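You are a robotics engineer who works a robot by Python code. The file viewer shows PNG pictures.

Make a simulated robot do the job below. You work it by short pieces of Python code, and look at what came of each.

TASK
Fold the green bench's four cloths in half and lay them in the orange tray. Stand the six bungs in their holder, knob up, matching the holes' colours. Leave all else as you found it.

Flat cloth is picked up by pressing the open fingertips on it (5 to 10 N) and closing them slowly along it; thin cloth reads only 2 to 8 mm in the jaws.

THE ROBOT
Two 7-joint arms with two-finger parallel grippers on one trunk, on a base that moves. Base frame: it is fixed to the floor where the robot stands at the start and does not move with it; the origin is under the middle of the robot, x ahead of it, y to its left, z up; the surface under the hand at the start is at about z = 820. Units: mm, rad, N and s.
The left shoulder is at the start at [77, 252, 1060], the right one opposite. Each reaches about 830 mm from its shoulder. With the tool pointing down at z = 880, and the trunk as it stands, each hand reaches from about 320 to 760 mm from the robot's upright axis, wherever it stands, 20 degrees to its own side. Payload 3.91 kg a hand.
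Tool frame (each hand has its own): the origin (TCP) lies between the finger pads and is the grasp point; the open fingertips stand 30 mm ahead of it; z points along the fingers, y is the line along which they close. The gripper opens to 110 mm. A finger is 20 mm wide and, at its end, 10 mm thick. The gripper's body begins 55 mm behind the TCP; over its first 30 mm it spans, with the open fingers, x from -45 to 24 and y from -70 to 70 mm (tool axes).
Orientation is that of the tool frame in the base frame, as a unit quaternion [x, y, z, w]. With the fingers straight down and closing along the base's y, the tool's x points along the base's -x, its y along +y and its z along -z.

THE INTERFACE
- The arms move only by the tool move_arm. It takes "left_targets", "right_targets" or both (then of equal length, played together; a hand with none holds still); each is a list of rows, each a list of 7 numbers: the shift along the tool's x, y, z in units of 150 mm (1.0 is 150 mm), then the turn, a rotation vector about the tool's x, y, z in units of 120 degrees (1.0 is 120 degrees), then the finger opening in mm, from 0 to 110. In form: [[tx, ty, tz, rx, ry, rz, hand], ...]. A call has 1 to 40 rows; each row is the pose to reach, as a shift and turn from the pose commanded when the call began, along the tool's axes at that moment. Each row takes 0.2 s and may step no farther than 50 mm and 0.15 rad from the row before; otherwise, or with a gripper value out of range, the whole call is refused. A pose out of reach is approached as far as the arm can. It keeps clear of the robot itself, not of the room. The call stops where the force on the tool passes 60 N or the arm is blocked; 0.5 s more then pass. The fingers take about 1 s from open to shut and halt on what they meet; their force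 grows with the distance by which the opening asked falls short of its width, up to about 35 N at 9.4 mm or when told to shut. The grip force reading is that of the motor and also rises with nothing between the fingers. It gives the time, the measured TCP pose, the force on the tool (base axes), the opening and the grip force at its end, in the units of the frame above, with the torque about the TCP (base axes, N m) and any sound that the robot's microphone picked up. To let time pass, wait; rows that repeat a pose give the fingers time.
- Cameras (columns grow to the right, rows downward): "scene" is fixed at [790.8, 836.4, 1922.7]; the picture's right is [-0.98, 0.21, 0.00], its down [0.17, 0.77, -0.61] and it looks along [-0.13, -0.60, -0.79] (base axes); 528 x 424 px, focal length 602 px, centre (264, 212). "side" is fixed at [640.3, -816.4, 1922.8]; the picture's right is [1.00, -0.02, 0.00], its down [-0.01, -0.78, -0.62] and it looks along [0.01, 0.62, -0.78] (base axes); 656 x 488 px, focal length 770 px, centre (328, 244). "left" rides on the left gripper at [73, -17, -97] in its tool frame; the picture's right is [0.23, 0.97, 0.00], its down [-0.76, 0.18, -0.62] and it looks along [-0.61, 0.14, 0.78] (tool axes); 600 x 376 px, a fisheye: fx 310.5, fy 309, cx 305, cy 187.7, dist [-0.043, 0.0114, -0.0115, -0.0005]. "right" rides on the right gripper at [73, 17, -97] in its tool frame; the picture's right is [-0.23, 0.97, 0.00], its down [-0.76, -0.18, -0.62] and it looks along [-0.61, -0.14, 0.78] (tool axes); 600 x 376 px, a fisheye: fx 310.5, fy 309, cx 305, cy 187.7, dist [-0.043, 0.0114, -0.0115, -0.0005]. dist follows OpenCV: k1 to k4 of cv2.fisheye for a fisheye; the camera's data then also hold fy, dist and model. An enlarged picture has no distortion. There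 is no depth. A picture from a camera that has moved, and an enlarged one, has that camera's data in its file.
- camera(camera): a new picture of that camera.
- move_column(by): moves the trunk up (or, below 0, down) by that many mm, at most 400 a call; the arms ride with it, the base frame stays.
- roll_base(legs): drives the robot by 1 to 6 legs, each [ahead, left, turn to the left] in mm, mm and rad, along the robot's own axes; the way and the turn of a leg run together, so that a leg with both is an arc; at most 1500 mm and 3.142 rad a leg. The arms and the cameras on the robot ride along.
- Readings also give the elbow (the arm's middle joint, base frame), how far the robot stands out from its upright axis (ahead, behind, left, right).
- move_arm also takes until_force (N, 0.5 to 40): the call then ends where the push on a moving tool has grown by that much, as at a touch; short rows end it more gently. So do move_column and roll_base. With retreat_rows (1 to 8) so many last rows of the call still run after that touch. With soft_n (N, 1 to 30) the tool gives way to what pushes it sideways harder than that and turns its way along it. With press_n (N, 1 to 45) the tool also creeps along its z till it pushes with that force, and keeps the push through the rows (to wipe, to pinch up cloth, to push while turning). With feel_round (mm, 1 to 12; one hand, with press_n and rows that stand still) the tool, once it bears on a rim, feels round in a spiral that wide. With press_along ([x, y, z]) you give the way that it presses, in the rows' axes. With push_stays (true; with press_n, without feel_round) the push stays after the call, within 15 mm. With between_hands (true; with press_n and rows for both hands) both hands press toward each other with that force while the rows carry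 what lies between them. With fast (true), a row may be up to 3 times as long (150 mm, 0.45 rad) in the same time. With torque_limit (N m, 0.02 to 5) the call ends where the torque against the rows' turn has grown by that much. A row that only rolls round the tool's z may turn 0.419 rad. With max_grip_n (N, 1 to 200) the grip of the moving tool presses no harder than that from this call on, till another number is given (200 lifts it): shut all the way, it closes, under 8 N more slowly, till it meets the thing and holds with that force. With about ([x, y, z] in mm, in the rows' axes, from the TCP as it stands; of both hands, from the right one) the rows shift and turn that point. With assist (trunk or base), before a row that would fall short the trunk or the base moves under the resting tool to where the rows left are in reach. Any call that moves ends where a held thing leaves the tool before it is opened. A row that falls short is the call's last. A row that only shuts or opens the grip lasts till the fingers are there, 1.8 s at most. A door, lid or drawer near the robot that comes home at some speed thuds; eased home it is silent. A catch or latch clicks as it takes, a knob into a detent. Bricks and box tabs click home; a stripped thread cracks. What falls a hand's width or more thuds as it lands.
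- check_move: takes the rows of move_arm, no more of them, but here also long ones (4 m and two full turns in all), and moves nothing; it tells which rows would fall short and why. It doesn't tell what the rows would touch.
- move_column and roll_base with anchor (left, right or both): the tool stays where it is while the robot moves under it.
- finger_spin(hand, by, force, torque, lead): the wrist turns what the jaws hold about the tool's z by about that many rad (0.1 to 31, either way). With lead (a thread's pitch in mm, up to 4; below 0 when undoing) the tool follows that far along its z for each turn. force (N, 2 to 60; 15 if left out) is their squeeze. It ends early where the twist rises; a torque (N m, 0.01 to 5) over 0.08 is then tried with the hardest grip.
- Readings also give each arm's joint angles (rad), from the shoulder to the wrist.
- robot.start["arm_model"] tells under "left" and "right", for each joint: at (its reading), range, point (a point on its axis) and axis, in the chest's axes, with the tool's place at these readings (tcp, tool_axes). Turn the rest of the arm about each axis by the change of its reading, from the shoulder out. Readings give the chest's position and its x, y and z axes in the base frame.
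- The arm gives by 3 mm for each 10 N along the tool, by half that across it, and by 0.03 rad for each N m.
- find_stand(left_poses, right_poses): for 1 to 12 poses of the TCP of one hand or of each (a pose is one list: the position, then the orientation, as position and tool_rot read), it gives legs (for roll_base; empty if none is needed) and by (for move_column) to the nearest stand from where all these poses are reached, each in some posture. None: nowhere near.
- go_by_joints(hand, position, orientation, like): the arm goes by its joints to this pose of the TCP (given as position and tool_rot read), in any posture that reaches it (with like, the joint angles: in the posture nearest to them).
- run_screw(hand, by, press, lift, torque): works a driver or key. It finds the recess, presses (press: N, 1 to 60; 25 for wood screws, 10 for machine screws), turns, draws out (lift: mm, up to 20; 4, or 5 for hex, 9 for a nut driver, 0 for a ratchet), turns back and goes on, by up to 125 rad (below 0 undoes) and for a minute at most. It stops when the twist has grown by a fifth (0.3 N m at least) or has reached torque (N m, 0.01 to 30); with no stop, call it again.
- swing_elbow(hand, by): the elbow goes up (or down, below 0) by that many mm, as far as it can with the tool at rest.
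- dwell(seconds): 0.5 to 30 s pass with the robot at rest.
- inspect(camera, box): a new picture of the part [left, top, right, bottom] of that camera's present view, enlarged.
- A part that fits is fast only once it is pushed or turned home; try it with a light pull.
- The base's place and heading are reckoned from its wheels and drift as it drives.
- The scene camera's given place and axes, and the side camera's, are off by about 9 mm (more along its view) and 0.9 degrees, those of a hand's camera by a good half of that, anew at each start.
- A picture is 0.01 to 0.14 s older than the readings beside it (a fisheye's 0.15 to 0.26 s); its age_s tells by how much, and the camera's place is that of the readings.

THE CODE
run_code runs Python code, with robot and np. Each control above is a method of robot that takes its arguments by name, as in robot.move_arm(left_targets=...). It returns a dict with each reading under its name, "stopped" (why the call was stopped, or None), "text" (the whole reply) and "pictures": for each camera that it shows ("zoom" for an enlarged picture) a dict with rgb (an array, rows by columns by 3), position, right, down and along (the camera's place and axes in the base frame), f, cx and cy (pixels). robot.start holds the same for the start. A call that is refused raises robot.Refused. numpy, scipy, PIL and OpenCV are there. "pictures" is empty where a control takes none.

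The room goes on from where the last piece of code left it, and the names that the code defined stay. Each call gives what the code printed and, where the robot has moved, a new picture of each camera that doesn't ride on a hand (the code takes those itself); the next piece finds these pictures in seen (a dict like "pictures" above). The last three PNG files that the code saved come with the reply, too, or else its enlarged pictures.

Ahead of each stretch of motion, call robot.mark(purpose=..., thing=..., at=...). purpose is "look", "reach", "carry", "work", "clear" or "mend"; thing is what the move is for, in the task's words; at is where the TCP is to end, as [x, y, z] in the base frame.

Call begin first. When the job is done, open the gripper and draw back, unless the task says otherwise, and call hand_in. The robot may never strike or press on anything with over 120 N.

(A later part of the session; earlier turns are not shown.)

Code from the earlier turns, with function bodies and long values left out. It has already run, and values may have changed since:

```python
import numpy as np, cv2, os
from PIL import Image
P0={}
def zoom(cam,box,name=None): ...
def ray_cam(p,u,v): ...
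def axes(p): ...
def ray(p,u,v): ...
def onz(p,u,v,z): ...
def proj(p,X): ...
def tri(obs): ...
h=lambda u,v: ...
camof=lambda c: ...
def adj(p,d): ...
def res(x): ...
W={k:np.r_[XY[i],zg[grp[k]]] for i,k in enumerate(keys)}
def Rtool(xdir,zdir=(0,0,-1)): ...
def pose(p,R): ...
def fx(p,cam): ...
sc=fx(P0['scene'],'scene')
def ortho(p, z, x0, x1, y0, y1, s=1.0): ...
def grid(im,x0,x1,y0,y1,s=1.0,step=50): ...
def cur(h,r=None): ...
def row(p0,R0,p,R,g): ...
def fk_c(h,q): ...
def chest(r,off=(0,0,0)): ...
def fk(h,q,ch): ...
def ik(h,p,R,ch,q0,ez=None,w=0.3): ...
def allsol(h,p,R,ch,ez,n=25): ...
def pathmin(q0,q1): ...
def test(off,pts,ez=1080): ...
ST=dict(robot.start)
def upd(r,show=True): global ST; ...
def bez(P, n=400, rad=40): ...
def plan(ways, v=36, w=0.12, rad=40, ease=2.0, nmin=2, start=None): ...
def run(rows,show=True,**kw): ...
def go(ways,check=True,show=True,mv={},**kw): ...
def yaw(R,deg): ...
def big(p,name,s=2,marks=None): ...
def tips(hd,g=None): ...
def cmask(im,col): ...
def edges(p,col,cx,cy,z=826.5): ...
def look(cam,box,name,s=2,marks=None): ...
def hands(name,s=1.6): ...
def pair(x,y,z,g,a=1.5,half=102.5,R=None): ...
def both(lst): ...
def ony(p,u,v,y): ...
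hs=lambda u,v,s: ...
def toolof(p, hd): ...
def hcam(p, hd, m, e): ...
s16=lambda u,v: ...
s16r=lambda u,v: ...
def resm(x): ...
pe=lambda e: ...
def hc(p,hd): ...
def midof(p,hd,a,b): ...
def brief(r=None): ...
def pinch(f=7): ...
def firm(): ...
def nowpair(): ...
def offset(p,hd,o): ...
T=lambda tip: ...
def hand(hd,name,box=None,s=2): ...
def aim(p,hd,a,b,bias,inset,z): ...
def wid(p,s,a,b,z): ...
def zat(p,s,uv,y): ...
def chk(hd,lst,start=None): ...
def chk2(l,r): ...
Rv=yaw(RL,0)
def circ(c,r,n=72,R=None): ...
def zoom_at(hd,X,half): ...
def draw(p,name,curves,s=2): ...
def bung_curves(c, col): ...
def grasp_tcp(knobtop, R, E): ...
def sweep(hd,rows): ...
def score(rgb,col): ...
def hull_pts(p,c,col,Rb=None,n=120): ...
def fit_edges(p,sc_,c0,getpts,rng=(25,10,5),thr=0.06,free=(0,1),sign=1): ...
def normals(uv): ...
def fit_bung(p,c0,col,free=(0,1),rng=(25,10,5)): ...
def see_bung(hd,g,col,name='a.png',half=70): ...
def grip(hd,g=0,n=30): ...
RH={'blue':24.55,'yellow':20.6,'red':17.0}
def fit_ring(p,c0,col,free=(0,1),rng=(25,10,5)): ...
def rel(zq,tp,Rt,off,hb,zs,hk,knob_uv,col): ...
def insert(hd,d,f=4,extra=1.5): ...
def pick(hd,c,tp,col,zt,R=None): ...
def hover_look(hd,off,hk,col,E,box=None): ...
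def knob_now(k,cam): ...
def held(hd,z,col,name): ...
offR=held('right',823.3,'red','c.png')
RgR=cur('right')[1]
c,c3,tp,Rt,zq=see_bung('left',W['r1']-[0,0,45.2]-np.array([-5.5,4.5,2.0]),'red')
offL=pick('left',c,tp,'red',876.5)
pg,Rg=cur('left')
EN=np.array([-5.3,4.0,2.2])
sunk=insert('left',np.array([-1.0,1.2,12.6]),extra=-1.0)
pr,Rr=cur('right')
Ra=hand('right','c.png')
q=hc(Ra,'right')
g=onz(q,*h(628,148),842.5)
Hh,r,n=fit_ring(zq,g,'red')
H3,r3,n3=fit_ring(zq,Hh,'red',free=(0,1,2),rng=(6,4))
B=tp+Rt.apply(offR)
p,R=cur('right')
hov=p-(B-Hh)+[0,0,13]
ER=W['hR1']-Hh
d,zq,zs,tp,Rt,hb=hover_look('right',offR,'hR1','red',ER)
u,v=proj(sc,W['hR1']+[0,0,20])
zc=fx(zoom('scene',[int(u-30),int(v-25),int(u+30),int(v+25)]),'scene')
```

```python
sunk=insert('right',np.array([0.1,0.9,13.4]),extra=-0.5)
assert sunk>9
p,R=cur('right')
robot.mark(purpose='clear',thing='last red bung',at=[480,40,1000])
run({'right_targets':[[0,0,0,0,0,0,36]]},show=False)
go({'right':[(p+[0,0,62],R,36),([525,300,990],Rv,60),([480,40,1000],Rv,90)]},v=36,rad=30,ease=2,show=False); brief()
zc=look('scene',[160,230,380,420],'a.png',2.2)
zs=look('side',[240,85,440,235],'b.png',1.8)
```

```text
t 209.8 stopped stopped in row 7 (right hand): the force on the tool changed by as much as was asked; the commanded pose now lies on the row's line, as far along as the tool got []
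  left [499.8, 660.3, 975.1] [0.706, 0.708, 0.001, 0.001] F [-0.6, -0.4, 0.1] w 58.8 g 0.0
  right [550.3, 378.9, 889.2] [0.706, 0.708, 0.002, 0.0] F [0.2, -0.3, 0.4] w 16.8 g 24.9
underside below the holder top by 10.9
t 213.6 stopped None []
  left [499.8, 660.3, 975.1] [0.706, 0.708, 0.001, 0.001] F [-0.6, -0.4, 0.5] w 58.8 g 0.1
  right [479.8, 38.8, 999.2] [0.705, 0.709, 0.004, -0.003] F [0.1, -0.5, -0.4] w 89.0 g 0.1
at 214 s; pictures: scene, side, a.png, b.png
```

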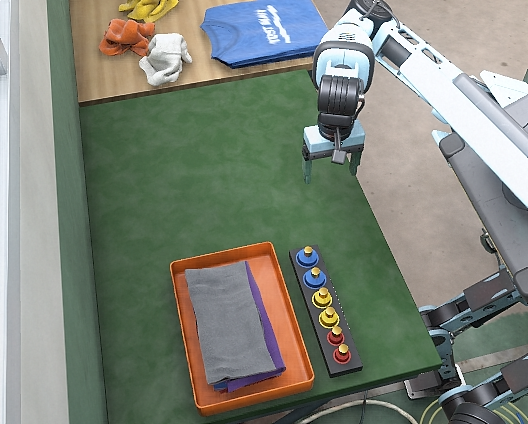

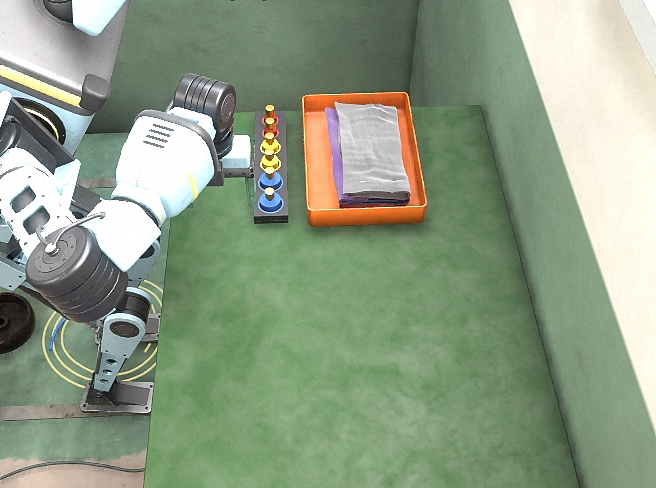

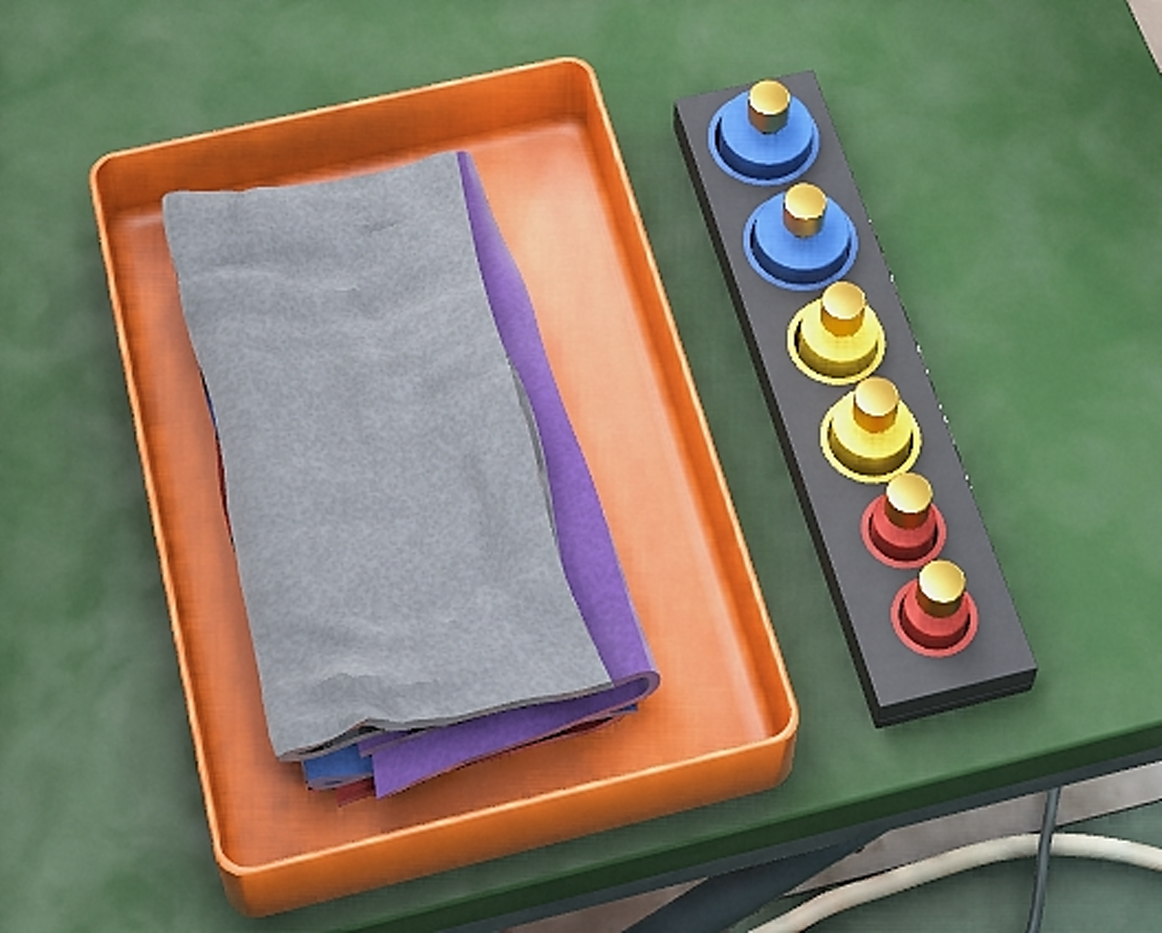

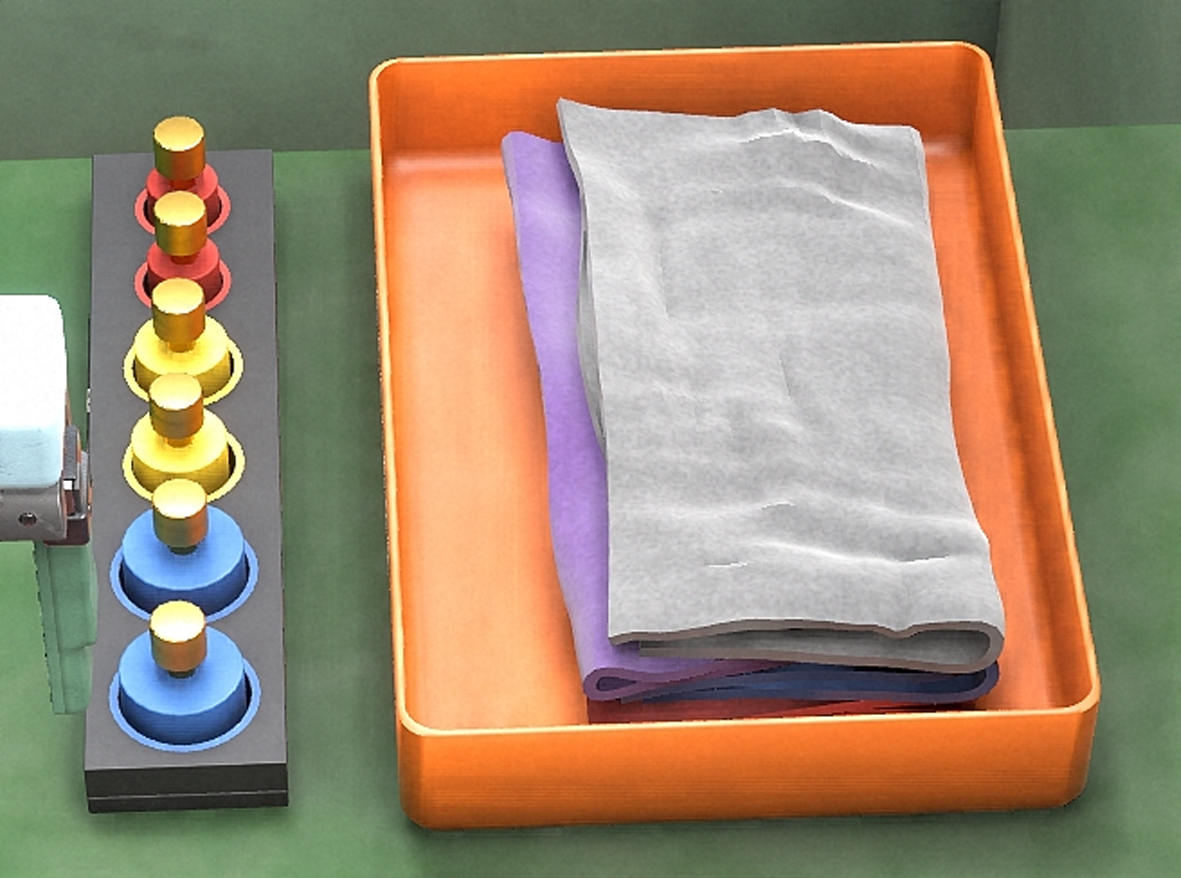

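```python
for k,a,b in(('hB2',(770,98),(179,621)),('hB1',(806,202),(180,499)),('hY2',(845,300),(177,391)),('hY1',(877,396),(178,296)),('hR2',(910,493),(181,208)),('hR1',(942,581),(179,133))):
    X,e_=tri([(zc,*hs(*a,2.2)),(zs,*hs(*b,1.8))]); print(k,'knob top z %.1f'%X[2],'off axis',(X-W[k])[:2])
for nm,a,b in(('grey NW',(612,683),(560,98)),('grey SW',(457,152),(609,637)),('grey fold S',(165,196),(1000,630)),('grey fold N',(277,755),(919,129))):
    print(nm,tri([(zc,*hs(*a,2.2)),(zs,*hs(*b,1.8))]))
print('grey lower SW corner vs upper, x:',(onz(zs,*hs(640,643,1.8),868)-onz(zs,*hs(609,637,1.8),873))[:2])
n1=robot.camera(camera='scene')['pictures']['scene']['rgb']; n2=robot.camera(camera='side')['pictures']['side']['rgb']
Image.fromarray(cv2.resize(np.hstack([P0['scene']['rgb'],n1]),None,fx=1.4,fy=1.4,interpolation=cv2.INTER_CUBIC)).save('a.png')
Image.fromarray(np.hstack([P0['side']['rgb'],n2])).save('b.png')
look('scene',[205,360,295,405],'c.png',2);
print(ST['text'])
```

```text
hB2 knob top z 874.4 off axis [-0.16  1.24]
hB1 knob top z 874.1 off axis [0.33 1.01]
hY2 knob top z 874.6 off axis [-0.79  0.23]
hY1 knob top z 874.7 off axis [-0.06 -0.8 ]
hR2 knob top z 874.7 off axis [0.69 0.44]
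hR1 knob top z 874.8 off axis [0.43 0.41]
grey NW (array([675.75, 399.82, 877.34]), [0.1, 0.1])
grey SW (array([685.29, 150.07, 870.27]), [0.1, 0.1])
grey fold S (array([809.38, 147.45, 874.35]), [0.2, 0.2])
grey fold N (array([802.5 , 395.21, 865.57]), [0.0, 0.0])
grey lower SW corner vs upper, x: [10.01  1.86]
clock: 213.6
left_position: [499.8, 660.3, 975.1]
left_tool_rot: [0.706, 0.708, 0.001, 0.001]
left_contact_force: [-0.6, -0.4, 0.5]
left_torque: [0.04, -0.09, 0.0]
left_gripper_width: 58.8
left_grasp_force: 0.1
left_joint angles: [2.293, 1.306, -1.4, 2.126, 1.778, -1.819, -0.71]
left_elbow: [283.0, 865.1, 1082.9]
right_position: [479.8, 38.8, 999.2]
right_tool_rot: [0.705, 0.709, 0.004, -0.003]
right_contact_force: [0.1, -0.5, -0.4]
right_torque: [0.08, 0.01, 0.0]
right_gripper_width: 89.0
right_grasp_force: 0.1
right_joint angles: [2.588, 1.065, -1.644, 2.215, -1.199, 1.688, -0.417]
right_elbow: [332.0, -229.1, 1140.2]
right joints allow a turn about the tool's z of: [3.491, -2.618]
trunk travel left (down, up): [-323.0, 191.0]
robot x, y, heading: [90.4, 301.7, -0.006]
stands out: [460.0, 310.0, 640.0, 590.0]
chest position: [149.0, 300.2, 1070.9]
chest axes: [[0.8445, -0.0058, -0.5355], [0.0069, 1.0, 0.0], [0.5355, -0.0037, 0.8445]]
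stops so far: 1
at 214 s; pictures: a.png, b.png, c.png
```

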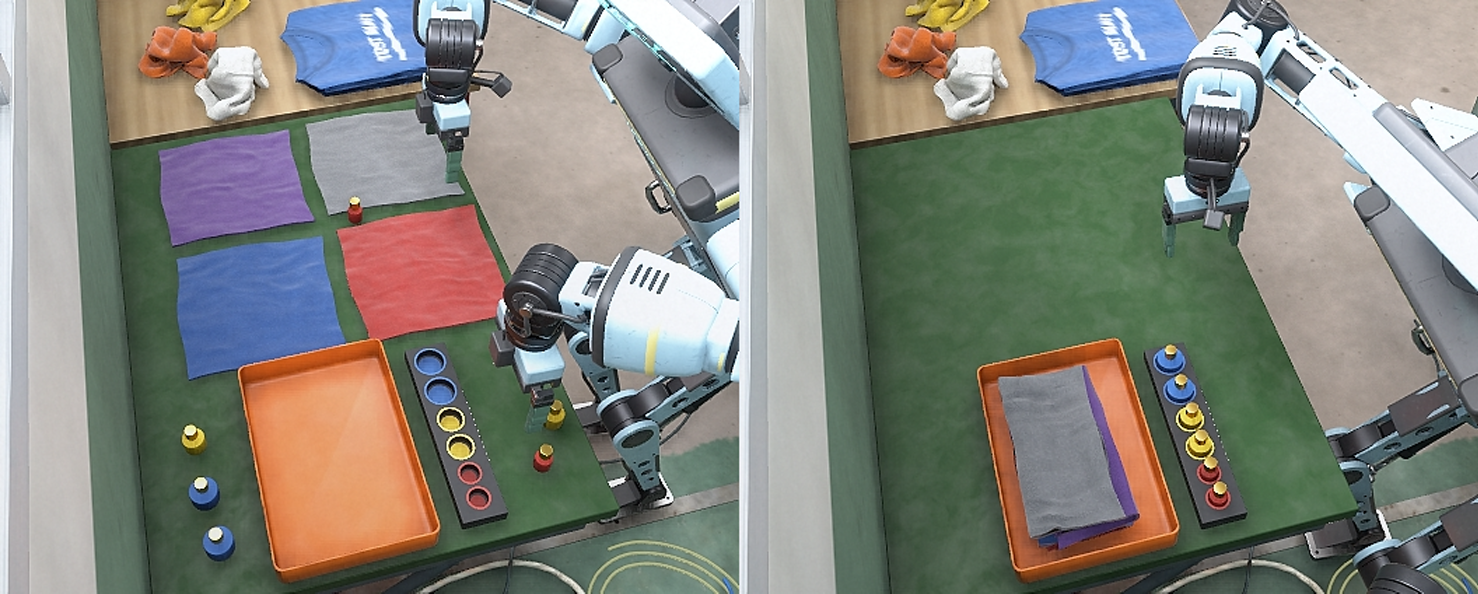

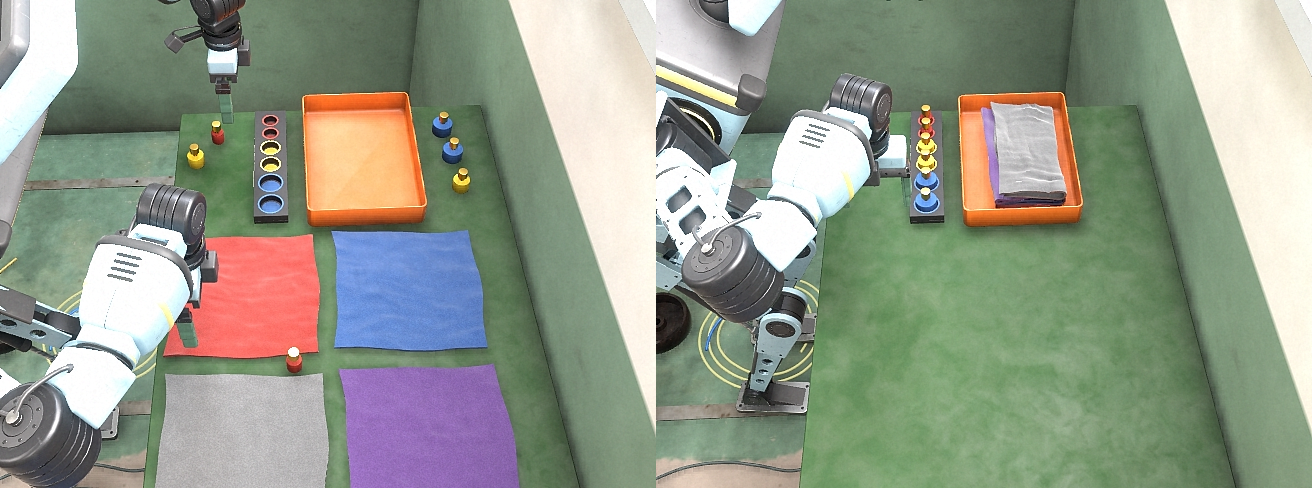

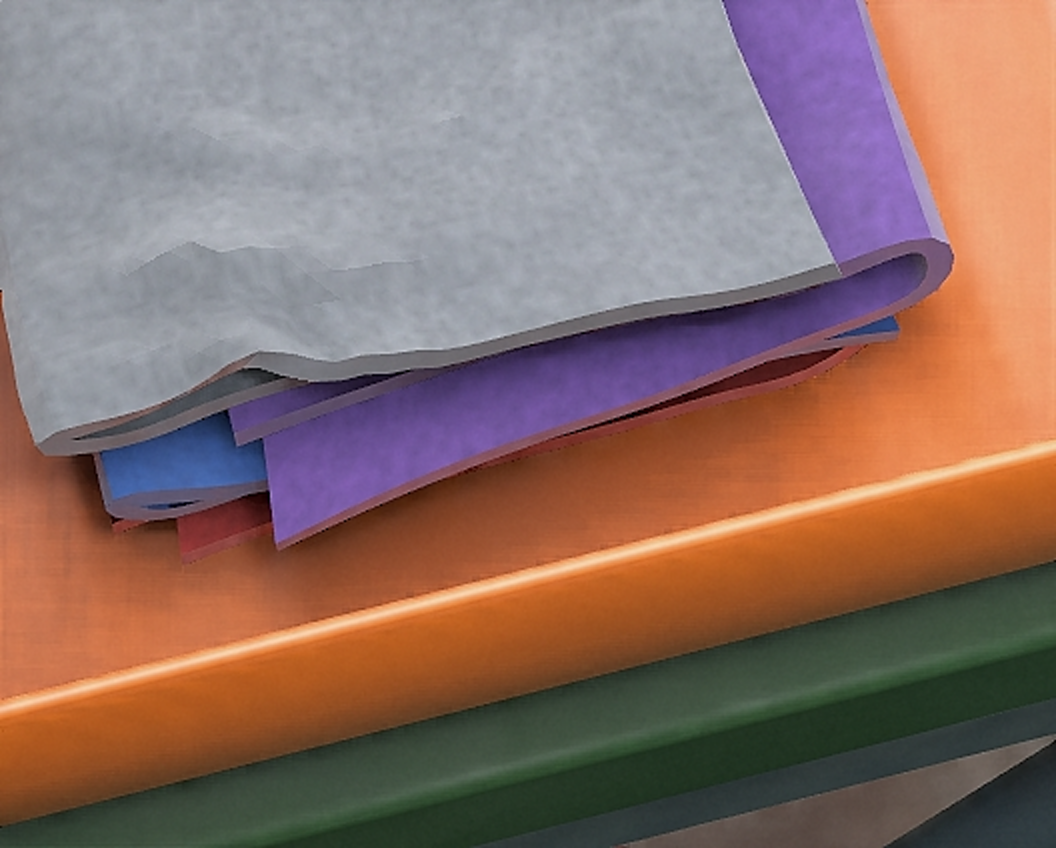

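Request:
hand_in()

```text
Handed in.
```

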